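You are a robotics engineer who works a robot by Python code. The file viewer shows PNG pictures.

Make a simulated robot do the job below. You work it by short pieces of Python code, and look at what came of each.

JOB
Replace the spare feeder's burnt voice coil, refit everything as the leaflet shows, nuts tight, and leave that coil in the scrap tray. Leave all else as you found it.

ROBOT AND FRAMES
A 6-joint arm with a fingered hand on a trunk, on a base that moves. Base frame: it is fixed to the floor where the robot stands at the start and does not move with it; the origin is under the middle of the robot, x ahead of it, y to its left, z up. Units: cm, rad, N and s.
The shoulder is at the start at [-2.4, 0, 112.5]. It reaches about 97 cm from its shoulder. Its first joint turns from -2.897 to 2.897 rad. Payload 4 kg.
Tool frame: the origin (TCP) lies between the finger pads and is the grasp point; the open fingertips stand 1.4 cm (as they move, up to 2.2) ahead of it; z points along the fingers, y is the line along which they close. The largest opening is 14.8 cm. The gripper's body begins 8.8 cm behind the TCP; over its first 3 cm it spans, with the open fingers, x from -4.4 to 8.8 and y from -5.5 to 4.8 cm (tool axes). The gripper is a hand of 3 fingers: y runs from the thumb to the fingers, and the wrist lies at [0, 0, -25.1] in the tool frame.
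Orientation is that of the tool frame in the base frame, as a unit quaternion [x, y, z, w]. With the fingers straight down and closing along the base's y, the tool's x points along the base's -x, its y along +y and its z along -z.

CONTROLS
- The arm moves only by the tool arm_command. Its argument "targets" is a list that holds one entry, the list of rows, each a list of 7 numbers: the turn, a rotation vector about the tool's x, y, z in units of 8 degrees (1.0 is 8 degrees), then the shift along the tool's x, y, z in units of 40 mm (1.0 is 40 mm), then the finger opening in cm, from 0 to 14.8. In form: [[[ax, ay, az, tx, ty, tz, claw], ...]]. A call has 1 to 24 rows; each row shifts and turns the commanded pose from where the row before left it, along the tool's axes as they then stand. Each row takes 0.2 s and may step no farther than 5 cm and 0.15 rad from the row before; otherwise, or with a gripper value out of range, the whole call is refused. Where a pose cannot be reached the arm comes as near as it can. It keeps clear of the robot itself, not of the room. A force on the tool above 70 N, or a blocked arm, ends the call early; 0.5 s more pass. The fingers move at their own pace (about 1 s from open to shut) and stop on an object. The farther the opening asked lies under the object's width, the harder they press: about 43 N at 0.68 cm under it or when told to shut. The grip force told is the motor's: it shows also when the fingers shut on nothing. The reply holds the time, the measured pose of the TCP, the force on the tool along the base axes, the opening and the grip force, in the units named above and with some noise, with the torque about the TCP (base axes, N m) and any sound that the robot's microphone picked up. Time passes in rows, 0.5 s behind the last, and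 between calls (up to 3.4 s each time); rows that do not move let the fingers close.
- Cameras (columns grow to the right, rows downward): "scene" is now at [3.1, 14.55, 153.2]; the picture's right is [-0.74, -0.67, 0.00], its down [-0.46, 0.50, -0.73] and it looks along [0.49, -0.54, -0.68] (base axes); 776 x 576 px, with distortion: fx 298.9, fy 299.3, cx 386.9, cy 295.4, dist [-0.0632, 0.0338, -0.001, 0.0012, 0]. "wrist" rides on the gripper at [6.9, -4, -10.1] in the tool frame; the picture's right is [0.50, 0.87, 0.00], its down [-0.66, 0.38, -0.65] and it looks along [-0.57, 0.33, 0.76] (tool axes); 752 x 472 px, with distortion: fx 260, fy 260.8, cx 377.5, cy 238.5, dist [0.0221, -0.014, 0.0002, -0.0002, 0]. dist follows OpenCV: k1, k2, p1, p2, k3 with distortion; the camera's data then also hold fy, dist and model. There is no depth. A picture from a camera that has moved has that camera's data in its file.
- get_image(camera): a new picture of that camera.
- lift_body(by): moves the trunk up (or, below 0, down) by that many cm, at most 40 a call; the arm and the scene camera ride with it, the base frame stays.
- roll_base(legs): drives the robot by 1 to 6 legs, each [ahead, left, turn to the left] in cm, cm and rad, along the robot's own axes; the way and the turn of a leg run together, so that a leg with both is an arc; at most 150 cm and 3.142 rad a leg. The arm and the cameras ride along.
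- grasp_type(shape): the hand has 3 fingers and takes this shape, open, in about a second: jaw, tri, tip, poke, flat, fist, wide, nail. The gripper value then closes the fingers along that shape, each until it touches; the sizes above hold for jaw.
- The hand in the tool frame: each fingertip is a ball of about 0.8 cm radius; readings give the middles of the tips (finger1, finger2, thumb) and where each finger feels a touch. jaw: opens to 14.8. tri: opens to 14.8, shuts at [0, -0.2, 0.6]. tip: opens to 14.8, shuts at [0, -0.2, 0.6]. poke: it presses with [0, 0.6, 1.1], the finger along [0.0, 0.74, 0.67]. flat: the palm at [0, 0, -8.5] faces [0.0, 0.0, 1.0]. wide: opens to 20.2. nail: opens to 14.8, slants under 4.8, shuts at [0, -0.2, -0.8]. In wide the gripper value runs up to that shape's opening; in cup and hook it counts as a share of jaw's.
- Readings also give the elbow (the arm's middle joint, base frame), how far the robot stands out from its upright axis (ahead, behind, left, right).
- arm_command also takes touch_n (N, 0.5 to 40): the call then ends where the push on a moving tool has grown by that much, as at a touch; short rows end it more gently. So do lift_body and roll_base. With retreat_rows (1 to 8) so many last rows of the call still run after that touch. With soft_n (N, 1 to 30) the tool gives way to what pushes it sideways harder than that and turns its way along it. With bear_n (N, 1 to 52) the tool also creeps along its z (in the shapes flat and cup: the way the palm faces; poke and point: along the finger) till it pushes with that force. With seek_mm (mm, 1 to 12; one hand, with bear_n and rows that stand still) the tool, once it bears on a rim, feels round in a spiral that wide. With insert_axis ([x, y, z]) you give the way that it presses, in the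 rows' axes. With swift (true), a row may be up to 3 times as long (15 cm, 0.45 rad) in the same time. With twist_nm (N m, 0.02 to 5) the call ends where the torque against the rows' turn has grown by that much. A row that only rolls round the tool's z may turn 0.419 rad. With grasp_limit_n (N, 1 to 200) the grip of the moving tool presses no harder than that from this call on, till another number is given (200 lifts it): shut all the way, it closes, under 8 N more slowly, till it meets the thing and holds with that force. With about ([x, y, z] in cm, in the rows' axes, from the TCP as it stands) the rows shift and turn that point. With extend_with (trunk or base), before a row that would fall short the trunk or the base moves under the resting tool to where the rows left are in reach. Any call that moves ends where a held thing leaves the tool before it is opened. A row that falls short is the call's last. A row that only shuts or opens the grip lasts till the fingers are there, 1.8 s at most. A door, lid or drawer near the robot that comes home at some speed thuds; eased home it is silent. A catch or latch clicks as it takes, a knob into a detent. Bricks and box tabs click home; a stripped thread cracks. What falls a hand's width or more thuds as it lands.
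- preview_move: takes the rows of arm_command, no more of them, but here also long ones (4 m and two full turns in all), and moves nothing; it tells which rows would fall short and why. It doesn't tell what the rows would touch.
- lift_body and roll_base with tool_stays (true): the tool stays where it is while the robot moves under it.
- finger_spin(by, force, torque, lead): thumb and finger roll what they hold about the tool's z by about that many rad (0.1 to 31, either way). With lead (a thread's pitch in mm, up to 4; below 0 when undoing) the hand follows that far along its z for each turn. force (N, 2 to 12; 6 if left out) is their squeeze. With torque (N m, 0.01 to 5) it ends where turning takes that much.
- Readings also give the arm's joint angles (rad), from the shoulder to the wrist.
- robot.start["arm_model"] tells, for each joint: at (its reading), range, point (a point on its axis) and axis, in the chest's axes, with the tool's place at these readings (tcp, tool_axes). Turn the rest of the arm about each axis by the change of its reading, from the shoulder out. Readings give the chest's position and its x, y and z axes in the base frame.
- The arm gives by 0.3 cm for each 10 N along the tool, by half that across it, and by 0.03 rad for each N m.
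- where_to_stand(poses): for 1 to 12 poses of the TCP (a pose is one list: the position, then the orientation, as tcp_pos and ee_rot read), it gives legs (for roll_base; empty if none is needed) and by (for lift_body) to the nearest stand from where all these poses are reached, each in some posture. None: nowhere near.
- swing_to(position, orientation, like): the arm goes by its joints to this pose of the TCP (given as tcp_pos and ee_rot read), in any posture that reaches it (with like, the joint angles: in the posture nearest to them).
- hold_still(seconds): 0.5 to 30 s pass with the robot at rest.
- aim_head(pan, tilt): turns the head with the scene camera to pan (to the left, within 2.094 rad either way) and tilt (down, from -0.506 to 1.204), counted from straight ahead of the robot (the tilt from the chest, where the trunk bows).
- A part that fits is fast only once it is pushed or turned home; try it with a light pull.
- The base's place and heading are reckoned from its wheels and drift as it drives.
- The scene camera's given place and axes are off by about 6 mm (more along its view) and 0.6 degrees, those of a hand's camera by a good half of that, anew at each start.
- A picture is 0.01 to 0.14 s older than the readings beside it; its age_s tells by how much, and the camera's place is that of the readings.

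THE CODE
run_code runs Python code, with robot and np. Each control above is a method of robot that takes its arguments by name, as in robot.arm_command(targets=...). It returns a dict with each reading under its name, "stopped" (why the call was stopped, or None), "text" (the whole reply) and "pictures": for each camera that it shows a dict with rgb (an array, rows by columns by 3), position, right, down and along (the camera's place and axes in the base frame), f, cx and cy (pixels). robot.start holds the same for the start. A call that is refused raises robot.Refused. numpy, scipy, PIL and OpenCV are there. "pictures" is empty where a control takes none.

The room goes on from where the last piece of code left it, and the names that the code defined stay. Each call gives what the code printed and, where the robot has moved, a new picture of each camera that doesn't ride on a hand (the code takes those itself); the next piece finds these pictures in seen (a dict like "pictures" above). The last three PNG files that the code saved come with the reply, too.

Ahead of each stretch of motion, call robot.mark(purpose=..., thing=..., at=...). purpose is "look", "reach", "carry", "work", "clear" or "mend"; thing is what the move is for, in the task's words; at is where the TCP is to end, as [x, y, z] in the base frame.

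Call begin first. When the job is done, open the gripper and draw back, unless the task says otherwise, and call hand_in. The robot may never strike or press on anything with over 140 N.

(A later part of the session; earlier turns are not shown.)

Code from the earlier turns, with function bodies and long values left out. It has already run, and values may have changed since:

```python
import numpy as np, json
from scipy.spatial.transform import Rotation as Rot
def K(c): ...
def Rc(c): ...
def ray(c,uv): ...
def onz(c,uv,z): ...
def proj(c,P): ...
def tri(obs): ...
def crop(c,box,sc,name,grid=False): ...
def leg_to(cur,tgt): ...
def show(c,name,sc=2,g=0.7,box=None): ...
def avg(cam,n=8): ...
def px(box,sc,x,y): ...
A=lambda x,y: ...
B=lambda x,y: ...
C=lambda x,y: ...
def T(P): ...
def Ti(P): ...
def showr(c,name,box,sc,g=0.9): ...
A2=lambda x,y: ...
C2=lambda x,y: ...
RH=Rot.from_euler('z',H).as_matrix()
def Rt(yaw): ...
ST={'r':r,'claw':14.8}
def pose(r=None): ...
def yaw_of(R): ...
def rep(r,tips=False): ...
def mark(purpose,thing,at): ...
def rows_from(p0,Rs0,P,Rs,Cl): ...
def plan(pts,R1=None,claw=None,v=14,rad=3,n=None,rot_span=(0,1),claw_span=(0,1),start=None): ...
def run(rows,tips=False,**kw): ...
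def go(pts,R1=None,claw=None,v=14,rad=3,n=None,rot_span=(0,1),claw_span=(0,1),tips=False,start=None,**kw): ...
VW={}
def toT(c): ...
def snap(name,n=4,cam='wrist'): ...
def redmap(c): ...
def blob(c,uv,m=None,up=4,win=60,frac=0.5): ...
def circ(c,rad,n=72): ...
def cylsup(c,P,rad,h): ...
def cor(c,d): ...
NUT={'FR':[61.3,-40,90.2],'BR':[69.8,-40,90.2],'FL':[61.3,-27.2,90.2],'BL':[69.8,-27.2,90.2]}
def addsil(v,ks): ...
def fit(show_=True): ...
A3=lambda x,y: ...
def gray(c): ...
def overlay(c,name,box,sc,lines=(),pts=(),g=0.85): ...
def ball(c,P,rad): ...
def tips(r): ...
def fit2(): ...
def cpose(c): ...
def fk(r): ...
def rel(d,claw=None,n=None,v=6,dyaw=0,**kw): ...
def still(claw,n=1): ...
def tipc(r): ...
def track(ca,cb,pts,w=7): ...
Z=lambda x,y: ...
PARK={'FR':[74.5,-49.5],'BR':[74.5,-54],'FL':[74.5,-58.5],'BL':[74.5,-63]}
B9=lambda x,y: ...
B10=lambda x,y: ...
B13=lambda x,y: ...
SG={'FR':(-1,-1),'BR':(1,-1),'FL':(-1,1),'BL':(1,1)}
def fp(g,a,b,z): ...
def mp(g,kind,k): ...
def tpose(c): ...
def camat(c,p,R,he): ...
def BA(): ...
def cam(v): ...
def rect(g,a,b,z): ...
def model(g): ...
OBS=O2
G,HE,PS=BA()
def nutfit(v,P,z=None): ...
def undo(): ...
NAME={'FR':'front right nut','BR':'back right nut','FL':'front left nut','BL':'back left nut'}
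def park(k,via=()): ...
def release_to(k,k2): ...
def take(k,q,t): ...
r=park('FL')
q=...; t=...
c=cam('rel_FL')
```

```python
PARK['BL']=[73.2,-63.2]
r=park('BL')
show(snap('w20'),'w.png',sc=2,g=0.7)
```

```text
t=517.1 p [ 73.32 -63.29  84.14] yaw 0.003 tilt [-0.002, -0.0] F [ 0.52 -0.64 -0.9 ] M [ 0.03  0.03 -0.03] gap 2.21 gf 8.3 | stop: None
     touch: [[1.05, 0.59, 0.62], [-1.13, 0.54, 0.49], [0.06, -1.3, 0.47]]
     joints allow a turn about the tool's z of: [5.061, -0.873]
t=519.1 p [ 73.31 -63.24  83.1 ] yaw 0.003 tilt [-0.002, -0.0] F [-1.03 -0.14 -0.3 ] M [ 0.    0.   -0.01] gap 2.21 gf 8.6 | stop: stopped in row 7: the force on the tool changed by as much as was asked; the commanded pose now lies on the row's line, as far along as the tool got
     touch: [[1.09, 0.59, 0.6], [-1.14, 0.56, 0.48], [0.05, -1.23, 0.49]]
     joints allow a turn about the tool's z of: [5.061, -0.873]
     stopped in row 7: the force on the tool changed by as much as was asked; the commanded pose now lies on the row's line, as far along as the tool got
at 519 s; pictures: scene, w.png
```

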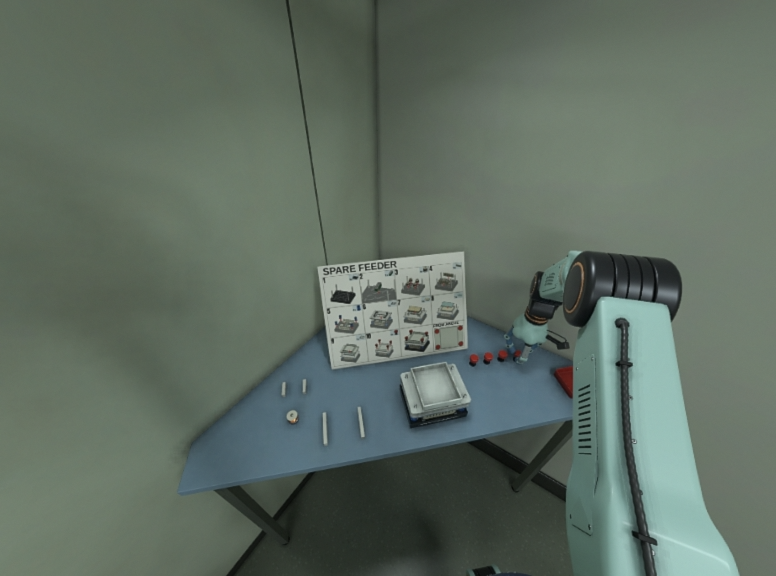

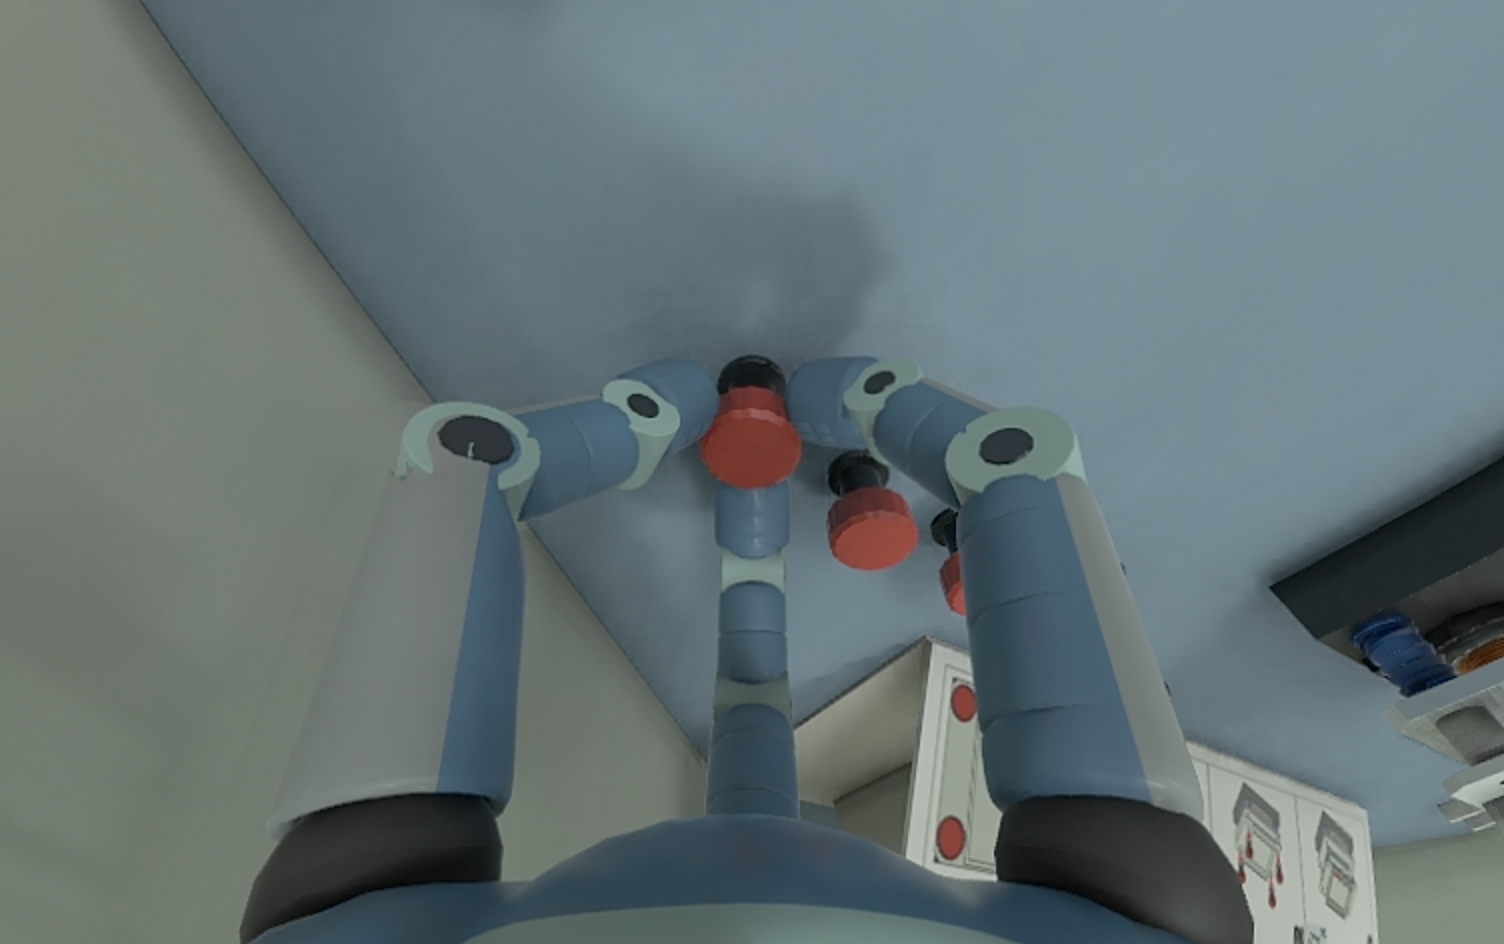

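```python
show(VW['over_FL'],'a.png',sc=5,g=0.8,box=(115,0,415,300))
show(VW['over_BL'],'b.png',sc=4,g=0.8,box=(120,0,510,220))
show(VW['w15'],'c.png',sc=6,g=0.8,box=(330,85,570,225))
```

```text
at 519 s; pictures: a.png, b.png, c.png
```

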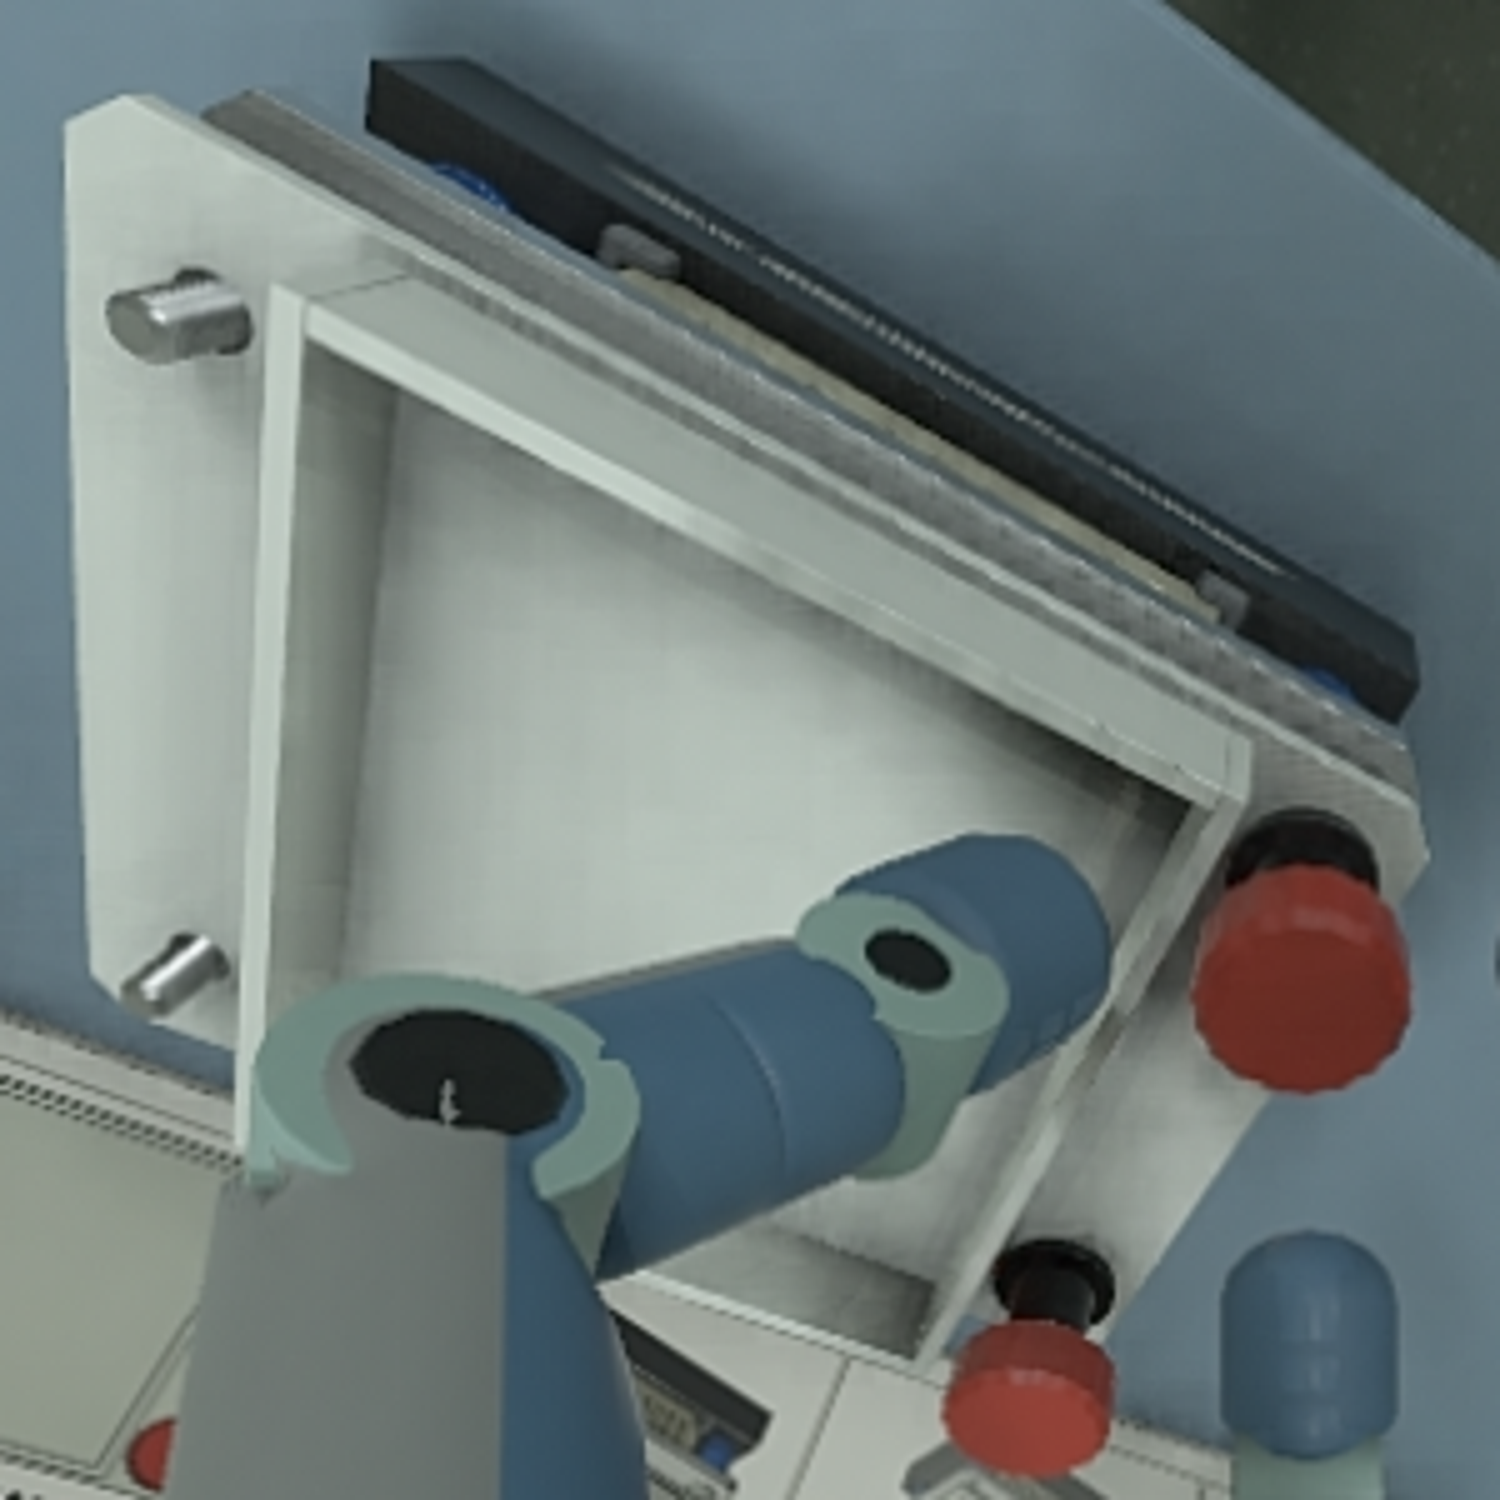

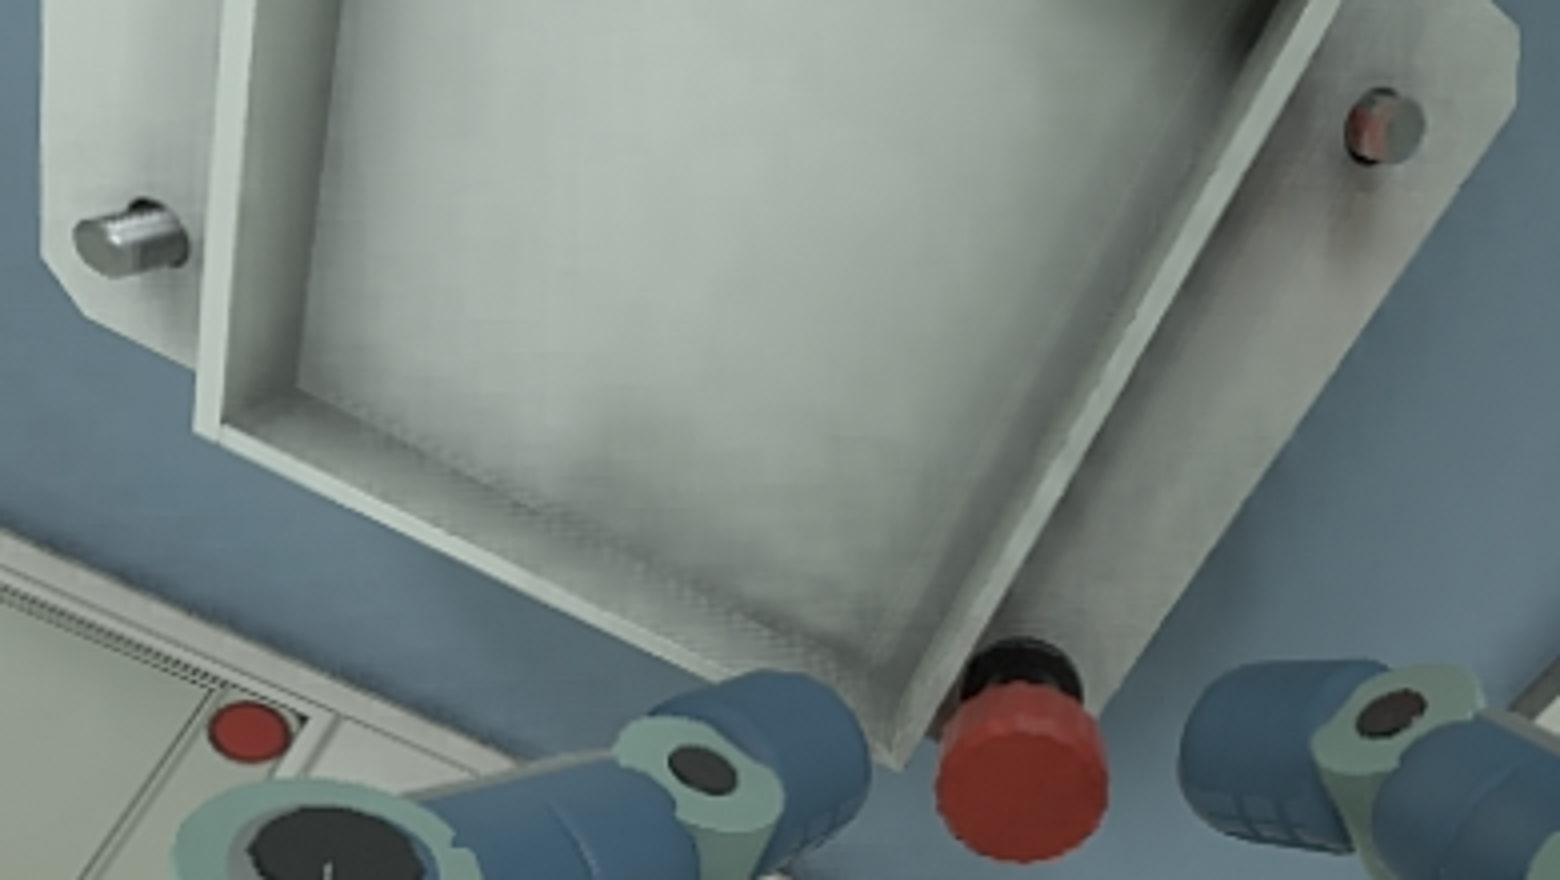

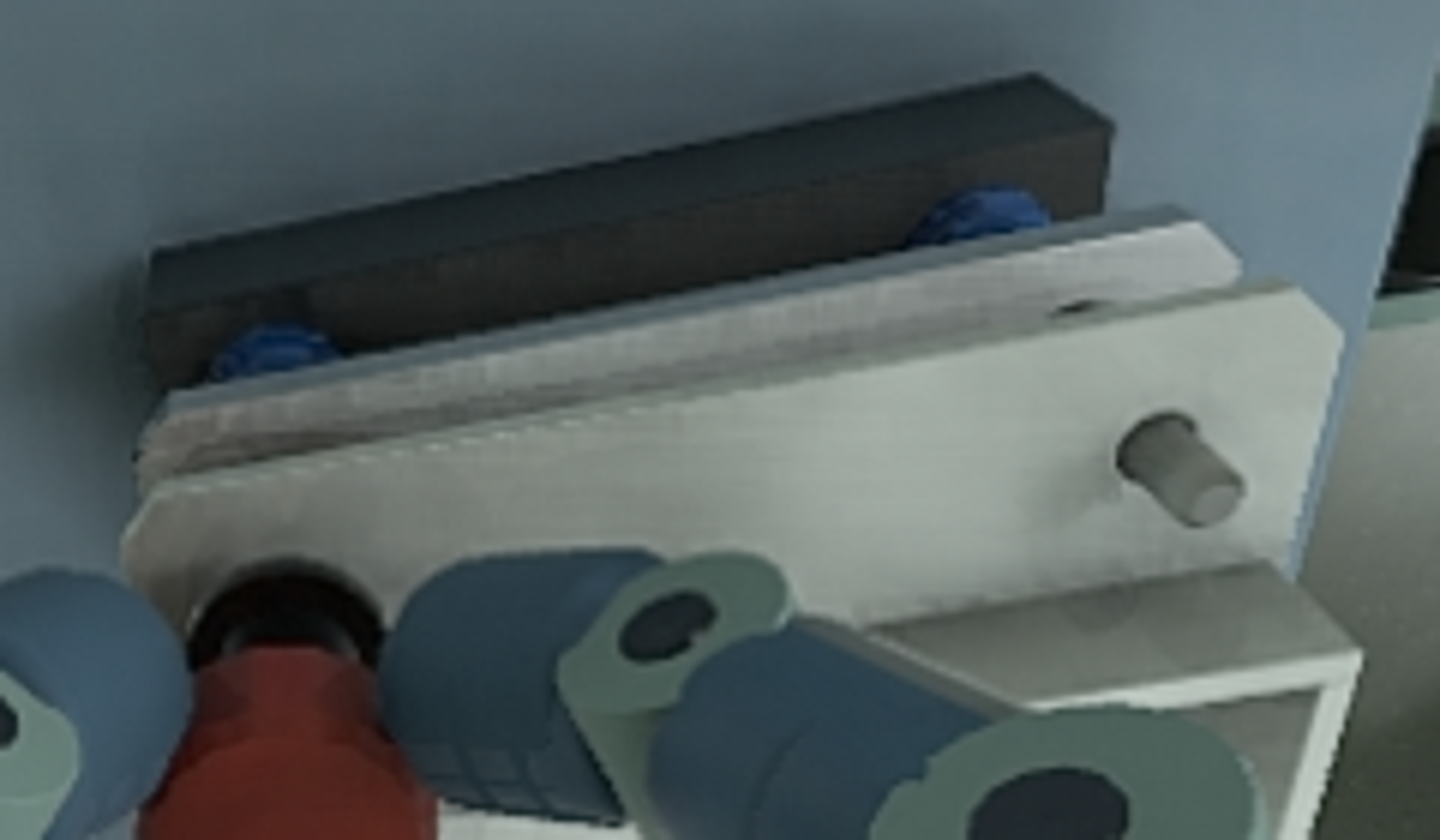

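```python
F1=lambda x,y:px((115,0),5,x,y); F2=lambda x,y:px((120,0),4,x,y); F3=lambda x,y:px((330,85),6,x,y)
NEW=[('over_FL','b1','FR',F1(372,60)),('over_FL','b0','FR',F1(462,58)),('over_FL','b0','FL',F1(1412,633)),('over_FL','b1','FL',F1(1420,685)),
('over_FL','f1','FR',F1(64,124)),('over_FL','f2','FR',F1(122,97)),('over_FL','f1','BR',F1(90,972)),('over_FL','w','FR',F1(272,285)),('over_FL','w','FL',F1(1247,797)),
('over_FL','s','FR',F1(137,327)),('over_FL','s','BR',F1(141,994)),('over_FL','f1','FL',F1(1429,853)),
('over_BL','f1','BR',F2(42,256)),('over_BL','f2','BR',F2(85,317)),('over_BL','w','BR',F2(193,431)),('over_BL','w','BL',F2(900,771)),('over_BL','s','BR',F2(100,249)),('over_BL','s','FL',F2(1401,127)),('over_BL','f1','FL',F2(1515,103)),('over_BL','f2','FL',F2(1520,35)),
('w15','b0','FR',F3(1033,72)),('w15','b1','FR',F3(1116,125)),('w15','b0','BR',F3(152,250)),('w15','p1','FR',F3(1199,221)),('w15','q1','FR',F3(1178,204)),('w15','p2','FR',F3(1241,268)),
('w15','f1','FR',F3(1293,286)),('w15','f2','FR',F3(1343,333)),('w15','w','FR',F3(1362,652)),('w15','wb','FR',F3(1268,562)),('w15','s','FR',F3(1216,503)),('w15','f1','BR',F3(160,497)),('w15','f2','BR',F3(122,556)),
('w10','f1','BR',B10(478,843)),('w10','g1','BR',B10(460,820)),('w10','f2','BR',B10(464,888)),('w10','p1','BR',B10(372,727)),('w10','q1','BR',B10(352,690)),('w10','p2','BR',B10(360,765)),
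('w9','f1','FR',B9(877,305)),('w9','f2','FR',B9(925,330)),('w9','p1','FR',B9(878,247)),('w9','q1','FR',B9(872,228))]
OBS=OBS+NEW
for k in('FL','BL'): NUT[k]=list(mp(G,'n',k))
addsil('over_FL',['FL','BL']); addsil('over_BL',['BL'])
G.update(fa=5.6,fb=7.5,ch=0.5,zf=87.8,zg=87.5,zp=86.3,zq=85.8); PN=list(G)
def mp(g,kind,k):
    sa,sb=SG[k]
    if kind[0] in 'fgpq':
        a,b=(g['fa']-g['ch'],g['fb']) if kind[1]=='1' else (g['fa'],g['fb']-g['ch']); return fp(g,sa*a,sb*b,g['z'+kind[0]])
    a,b,z={'w':('wa','wb','zw'),'wb':('wa','wb','zf'),'b0':('ba','bb','zt'),'b1':('ba','bb','zb'),'s':('sa','sb','zs'),'n':('sa','sb','zn')}[kind]
    return fp(g,sa*g[a],sb*g[b],g[z])
G,HE,PS=BA()
for v,kind,k,uv in OBS:
    e=proj(cam(v),mp(G,kind,k))[0]-uv
    if np.abs(e).max()>1: print(v,kind,k,e)
def octo(g,z):
    a,b,c=g['fa'],g['fb'],g['ch']; L=[(-a,-b+c),(-a+c,-b),(a-c,-b),(a,-b+c),(a,b-c),(a-c,b),(-a+c,b),(-a,b-c),(-a,-b+c)]
    return [fp(g,x,y,z) for x,y in L]
s=lambda k,z:np.r_[mp(G,'s',k)[:2],z]
overlay(cam('over_BL'),'a.png',(120,0,510,220),4,[octo(G,G['zf'])]+[circ(s(k,G['zf']),.35) for k in SG]+[circ(s(k,G['zs']),.2) for k in SG]+[circ(s(k,G['zs']-.1),.3) for k in SG])
```

```text
{'cx': 65.034, 'cy': -33.657, 'yaw': 0.004, 'sa': 4.206, 'sb': 6.2, 'zn': 90.913, 'rn': 1.242, 'hn': 0.989, 'wa': 5.478, 'wb': 4.773, 'zw': 89.566, 'ba': 5.681, 'bb': 7.494, 'zt': 80.213, 'zb': 82.562, 'zs': 88.932, 'bias': -0.756, 'fa': 5.673, 'fb': 7.503, 'ch': 0.486, 'zf': 87.777, 'zg': 87.434, 'zp': 85.837, 'zq': 85.284}
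sd [0.047, 0.044, 0.003, 0.012, 0.016, 0.255, 0.015, 0.032, 0.016, 0.015, 0.255, 0.017, 0.021, 0.262, 0.26, 0.255, 0.209, 0.017, 0.02, 0.009, 0.256, 0.257, 0.257, 0.259, 0.001, 0.002, 0.002, 0.051, 0.046, 0.25]
he [0.14 0.05 0.08] [-0.13  0.16  0.01] rms 0.4854273212688422
over_BL [ 69.1  -27.48  93.53] read-true [0.14 0.03 0.1 ] cam-true [-0.08 -0.13  0.  ] fk-true [ 0.09 -0.14 -0.04]
over_FL [ 60.67 -27.49  93.32] read-true [ 0.05 -0.01 -0.11] cam-true [-0.17  0.12  0.01] fk-true [ 0.11 -0.16 -0.04]
w10 [ 74.6  -49.56  85.25] read-true [ 0.04 -0.03  0.09] cam-true [-0.01 -0.02  0.07] fk-true [ 0.07 -0.11 -0.04]
w13 [ 69.39 -40.04  93.53] read-true [ 0.01 -0.08 -0.01] cam-true [-0.02 -0.03 -0.09] fk-true [ 0.05 -0.09 -0.06]
w15 [ 69.35 -39.85  91.79] read-true [0.14 0.13 0.05] cam-true [-0.07  0.09  0.01] fk-true [ 0.12 -0.13  0.  ]
w2 [ 61.76 -35.72 104.72] read-true [-0.01  0.02  0.04] cam-true [-0.01 -0.06 -0.07] fk-true [ 0.03 -0.18 -0.02]
w3 [ 61.26 -39.57  98.51] read-true [ 0.03 -0.03  0.02] cam-true [-0.    0.07 -0.13] fk-true [ 0.11 -0.15 -0.03]
w4b [ 60.82 -39.93  93.35] read-true [ 0.03 -0.13 -0.03] cam-true [-0.1   0.05  0.02] fk-true [ 0.08 -0.11  0.  ]
w5 [ 60.77 -39.93  91.2 ] read-true [ 0.04 -0.05 -0.03] cam-true [-0.01  0.08  0.04] fk-true [ 0.05 -0.11 -0.08]
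w7 [ 60.89 -39.81  91.42] read-true [0.11 0.05 0.01] cam-true [-0.04  0.06 -0.01] fk-true [ 0.1  -0.08 -0.04]
w9 [ 60.8  -39.78  94.88] read-true [-0.02  0.03 -0.01] cam-true [-0.05 -0.06  0.02] fk-true [ 0.07 -0.18 -0.02]
w3 w BR [-1.4   0.07]
over_FL s BR [0.38 1.88]
over_FL f1 FL [-0.39  1.47]
over_BL f2 FL [-0.81 -1.92]
w15 p2 FR [ 0.13 -1.01]
w15 f1 FR [1.03 0.48]
w10 q1 BR [-0.54  1.08]
w9 f2 FR [0.24 1.61]
w9 p1 FR [-1.08 -0.46]
at 519 s; pictures: a.png
```

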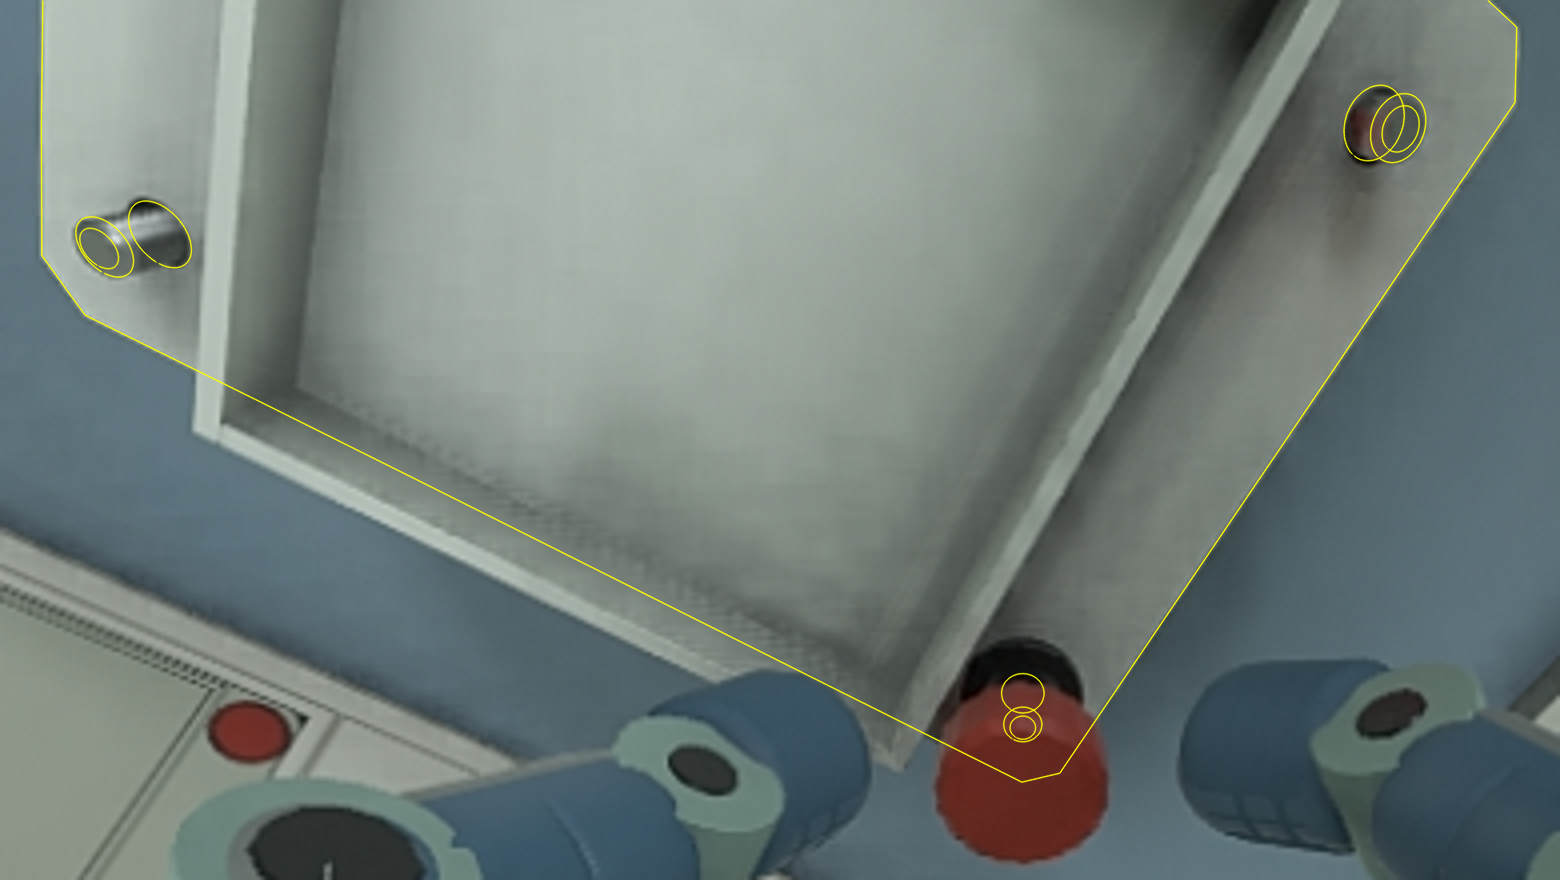

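```python
FKO=np.mean([fk(VW[v]['r'])[0]-PS[v][0] for v in PS],0)
dR=[Rot.from_matrix(PS[v][1]@fk(VW[v]['r'])[1].T).as_rotvec() for v in PS]
print(FKO,np.mean(dR,0).round(4).tolist(),np.std(dR,0).round(4).tolist())
dR2=[Rot.from_matrix(PS[v][1]@pose(VW[v]['r'])[1].T).as_rotvec() for v in PS]; print(np.mean(dR2,0).round(4).tolist(),np.std(dR2,0).round(4).tolist())
def toolcam(c): return camat(c,np.zeros(3),np.eye(3),HE)
def knuckle(v,uv,hw,finger=1):
    c=toolcam(VW[v]); u=np.array([.866,.5,0]) if finger==1 else np.array([0,-1.,0]); nn=np.array([.5,-.866,0]) if finger==1 else np.array([1.,0,0])
    d=ray(c,uv); o=c['position']; P=o+d*(hw-o@nn)/(d@nn); return np.array([P@u,P[2]])
h=lambda x,y:(x/2-.5,y/2-.5)
for v,d1,m1,dt,mt in [('w2',(1143,282),(1187,424),(353,283),(315,421)),('w3',(1010,332),(1148,425),(510,351),(322,421)),('w13',(935,357),(1071,432),(591,385),(408,426)),('w11',(879,379),(1005,444),(644,405),(476,439))]:
    t=np.array(VW[v]['r']['fingertips'])
    print(v,'f1 tip',np.hypot(*t[0,:2]).round(2),t[0,2],'distal joint',knuckle(v,h(*d1),.8),'mid',knuckle(v,h(*m1),.93),'| thumb',-t[2,1],knuckle(v,h(*dt),.8,0),knuckle(v,h(*mt),.93,0))
show(VW['s2'],'a.png',sc=12,g=0.7,box=(415,295,525,400))
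```

```text
[ 0.08 -0.13 -0.03] [-0.0001, 0.0002, 0.0] [0.001, 0.0015, 0.0017]
[-0.0002, 0.0006, -0.0002] [0.0013, 0.0007, 0.0014]
w2 f1 tip 8.28 0.61 distal joint [ 7.88 -1.5 ] mid [ 6.68 -4.84] | thumb 8.15 [ 7.92 -1.56] [ 6.68 -4.75]
w3 f1 tip 4.38 0.61 distal joint [ 5.88 -1.19] mid [ 6.36 -4.63] | thumb 4.6 [ 5.46 -1.49] [ 6.63 -4.71]
w13 f1 tip 2.96 0.57 distal joint [ 4.58 -0.89] mid [ 5.61 -4.25] | thumb 2.99 [ 3.98 -1.42] [ 5.86 -4.27]
w11 f1 tip 1.74 0.66 distal joint [ 3.45 -0.74] mid [ 4.83 -4.  ] | thumb 1.78 [ 2.93 -1.29] [ 5.08 -4.03]
at 519 s; pictures: a.png
```

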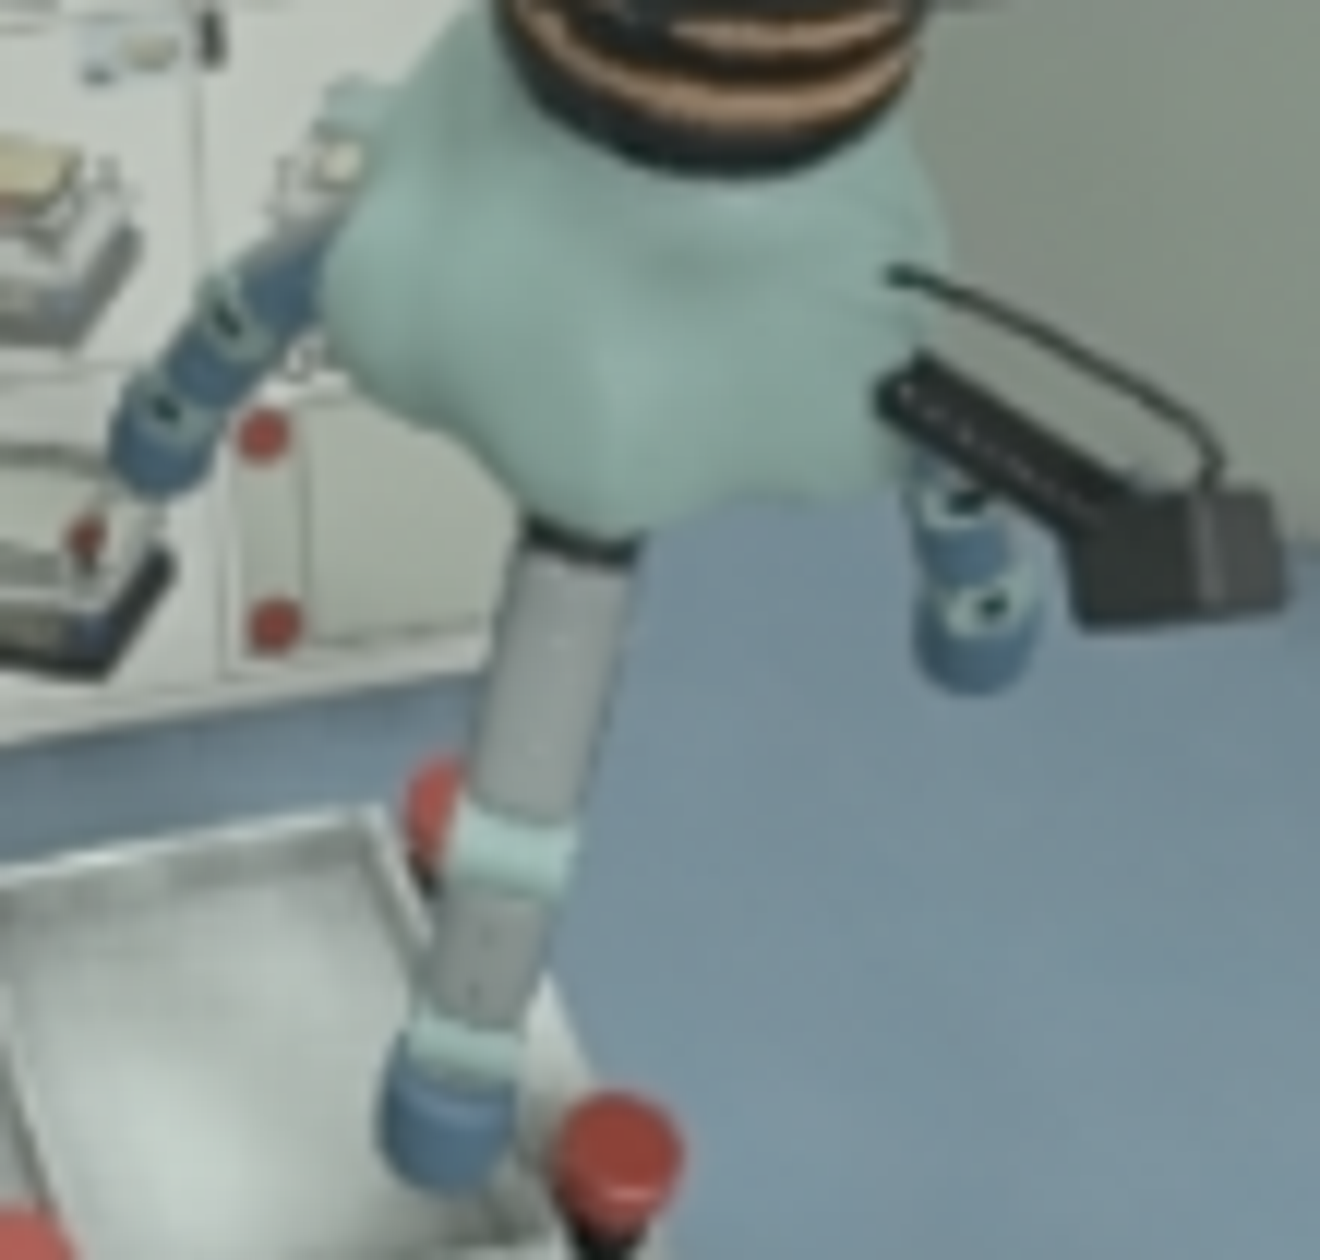

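```python
def rpose(r): return RH.T@np.array(r['tcp_pos']), RH.T@Rot.from_quat(r['ee_rot']).as_matrix()
def orth(R): U,_,Vt=np.linalg.svd(R); return U@Vt
def pose(r=None):
    r=r or ST['r']; p1,R1=fk(r); p2,R2=rpose(r)
    return 0.82*(p1-FKO)+0.18*(p2-np.array([0.04,0,0])), orth(orth(R1)+R2)
def tpose(c):
    p1,R1=pose(c['r']); p2,R2=cpose(c); return 0.87*p1+0.13*(p2+np.array([0.05,0,0])), orth(2*R1+R2)
p,R=pose(); mark('clear',NAME['BL'],[p[0],p[1],86])
run(still(4.4,1)); snap('rel_BL')
TG=fp(G,0,-0.85,87.8); mark('reach','tray of the feeder',TG)
go([[p[0],p[1],95],[TG[0],TG[1],97],[TG[0],TG[1],92.0]],G['yaw'],14.8,v=16,rad=5,claw_span=(0.18,0.7),tips=True)
snap('t1'); overlay(cam('t1'),'w.png',(0,0,752,472),2,[octo(G,G['zf'])]+[circ(mp(G,'s',k),.3) for k in SG])
```

```text
t=520.2 p [ 73.27 -63.18  83.07] yaw 0.003 tilt [-0.003, -0.003] F [-0.45  0.02 -0.6 ] M [-0.    0.03  0.05] gap 4.52 gf 0.0 | stop: None
     mean force: [0.03, 0.31, 0.48]
     joints allow a turn about the tool's z of: [5.061, -0.873]
t=523.6 p [ 64.94 -34.63  91.95] yaw 0.002 tilt [0.003, 0.002] F [ 0.01 -0.98 -0.4 ] M [-0.01 -0.02  0.  ] gap 14.7 gf 0.0 | stop: None
     fingertips: [[7.09, 4.14, 0.55], [-7.06, 4.18, 0.61], [0.03, -8.17, 0.58]]
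     joints allow a turn about the tool's z of: [4.538, -1.396]
at 524 s; pictures: scene, w.png
```

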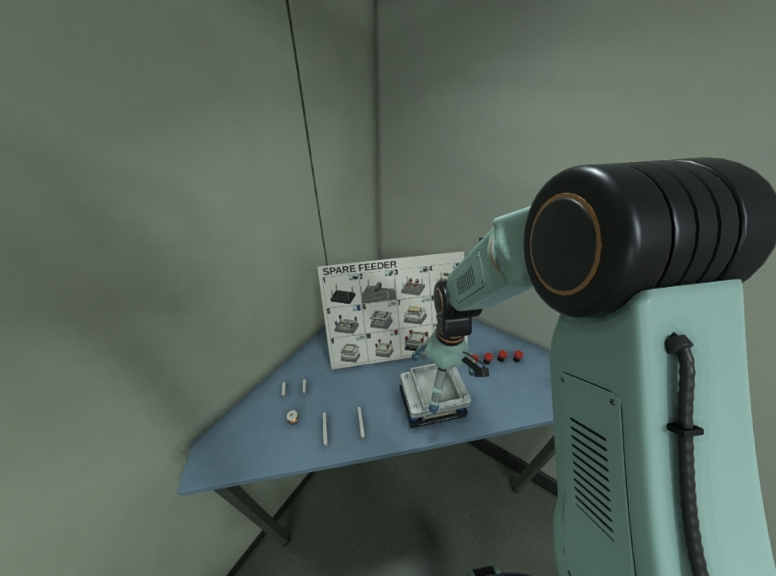

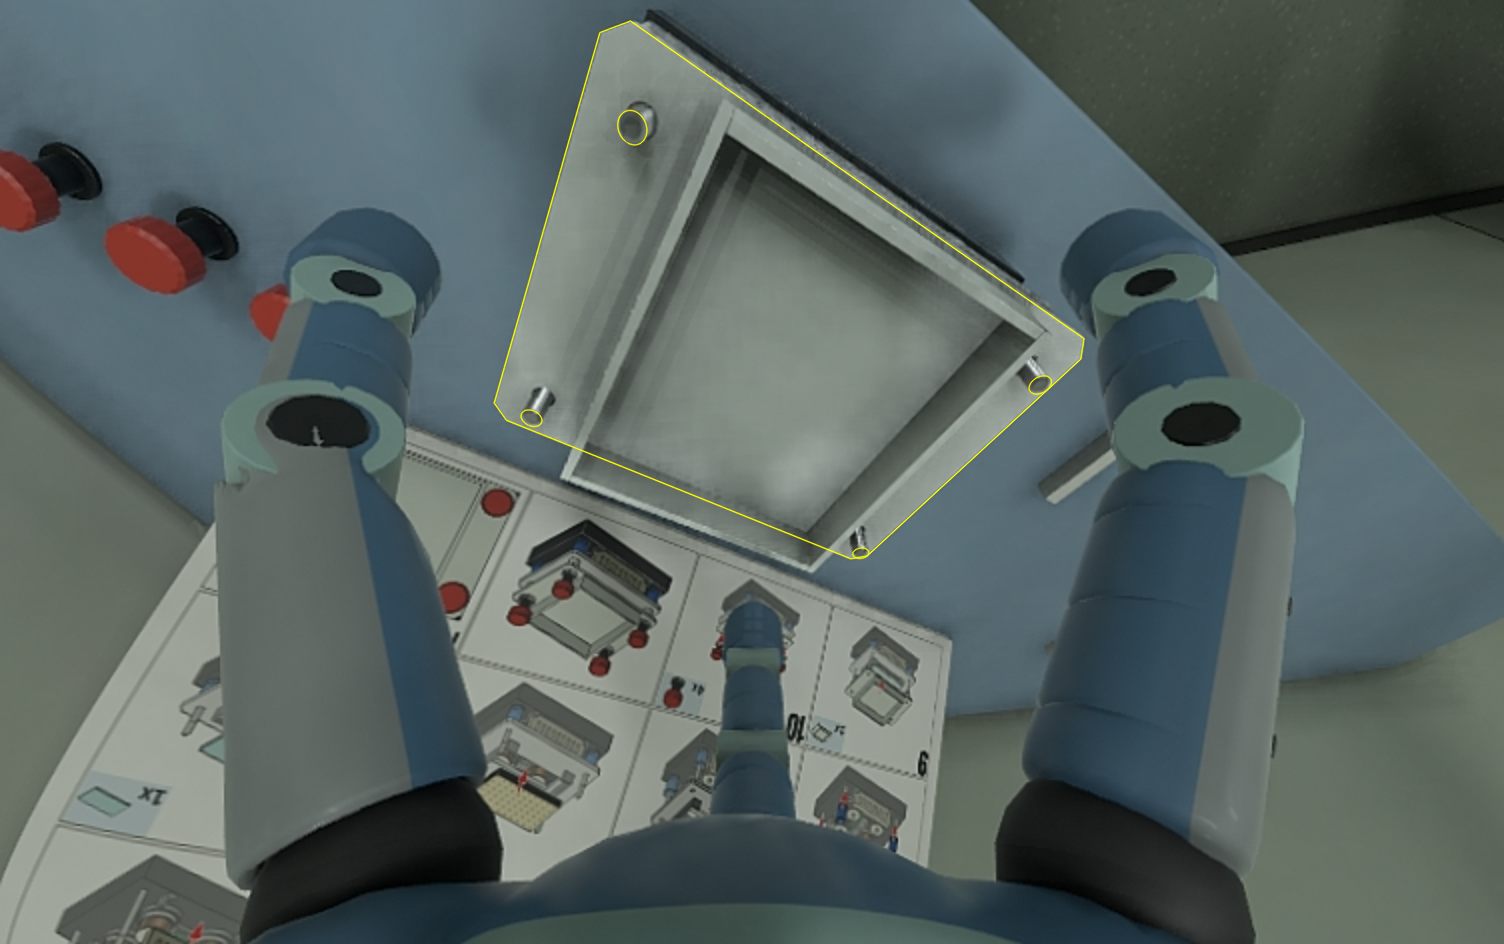

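```python
go([[TG[0],TG[1],87.85]],G['yaw'],14.8,n=7,touch_n=4)
if not ST['r']['stopped']:
    snap('t2')
    run([[0,0,0,0,0,0,c] for c in (14.2,13.6,13.1,12.6,12.3,12.3)],tips=True,grasp_limit_n=12)
    snap('t3'); overlay(cam('t3'),'w.png',(0,0,752,472),2,[octo(G,G['zf'])]+[circ(mp(G,'s',k),.3) for k in SG])
```

```text
t=525.8 p [ 65.1  -34.44  87.91] yaw 0.004 tilt [0.004, 0.002] F [-1.08 -0.28  0.1 ] M [-0.    0.01  0.01] gap 14.7 gf 0.1 | stop: None
     joints allow a turn about the tool's z of: [4.538, -1.396]
t=528.0 p [ 65.09 -34.47  87.91] yaw 0.005 tilt [0.004, -0.001] F [-0.38 -2.05  0.1 ] M [-0.01  0.02  0.03] gap 13.25 gf 11.8 | stop: None
     mean force: [-0.46, -0.45, 0.13]
     fingertips: [[6.23, 3.4, 0.8], [-6.3, 3.47, 0.85], [-0.04, -7.11, 0.75]]
     touch: [[5.63, 3.41, 0.56], [-5.66, 3.53, 0.33], [-0.01, -6.59, 0.26]]
     joints allow a turn about the tool's z of: [4.538, -1.396]
at 528 s; pictures: scene, w.png
```

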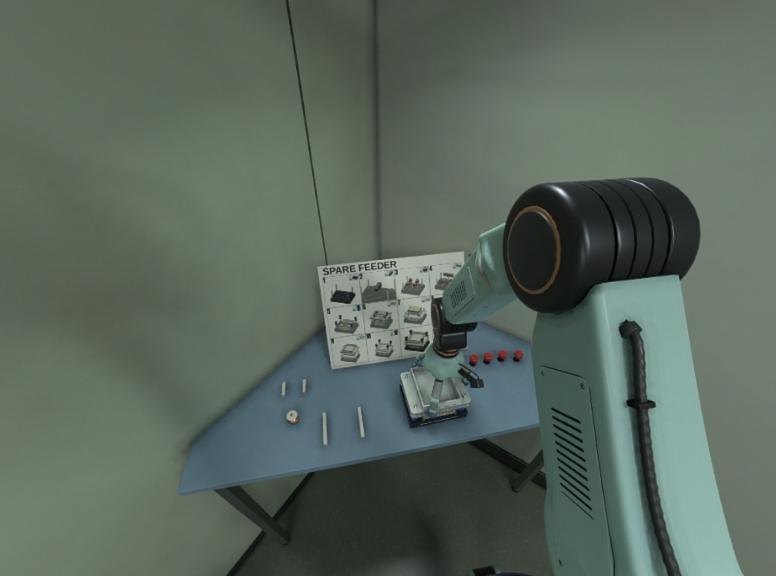

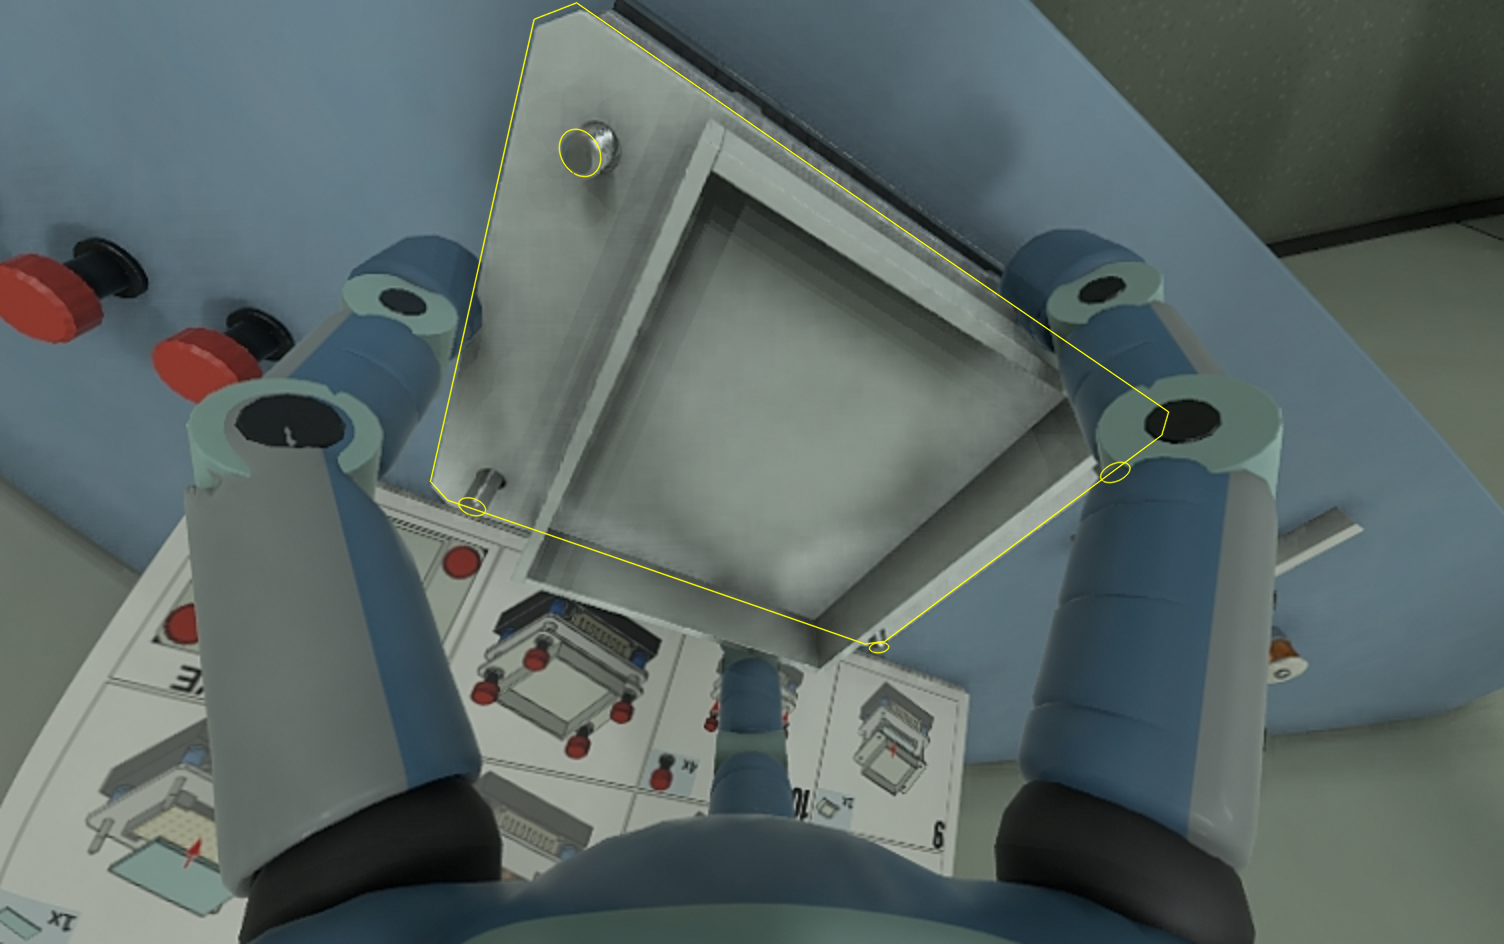

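```python
TRAYPICK=pose()
mark('carry','tray of the feeder',[63,-57,82.3])
r=rel([0,0,4.6],n=10,touch_n=10,tips=True)
snap('t4'); show(VW['t4'],'w.png',sc=2,g=0.7)
```

```text
t=530.6 p [ 65.05 -34.48  92.51] yaw 0.004 tilt [0.003, 0.001] F [-0.5  -0.34 -0.4 ] M [-0.04  0.01 -0.02] gap 13.21 gf 12.3 | stop: None
     fingertips: [[6.17, 3.47, 0.68], [-6.32, 3.6, 0.8], [0.03, -7.02, 0.72]]
     touch: [[5.71, 3.59, 0.44], [-5.72, 3.77, 0.43], [-0.04, -6.34, 0.42]]
     joints allow a turn about the tool's z of: [4.538, -1.396]
at 531 s; pictures: scene, w.png
```

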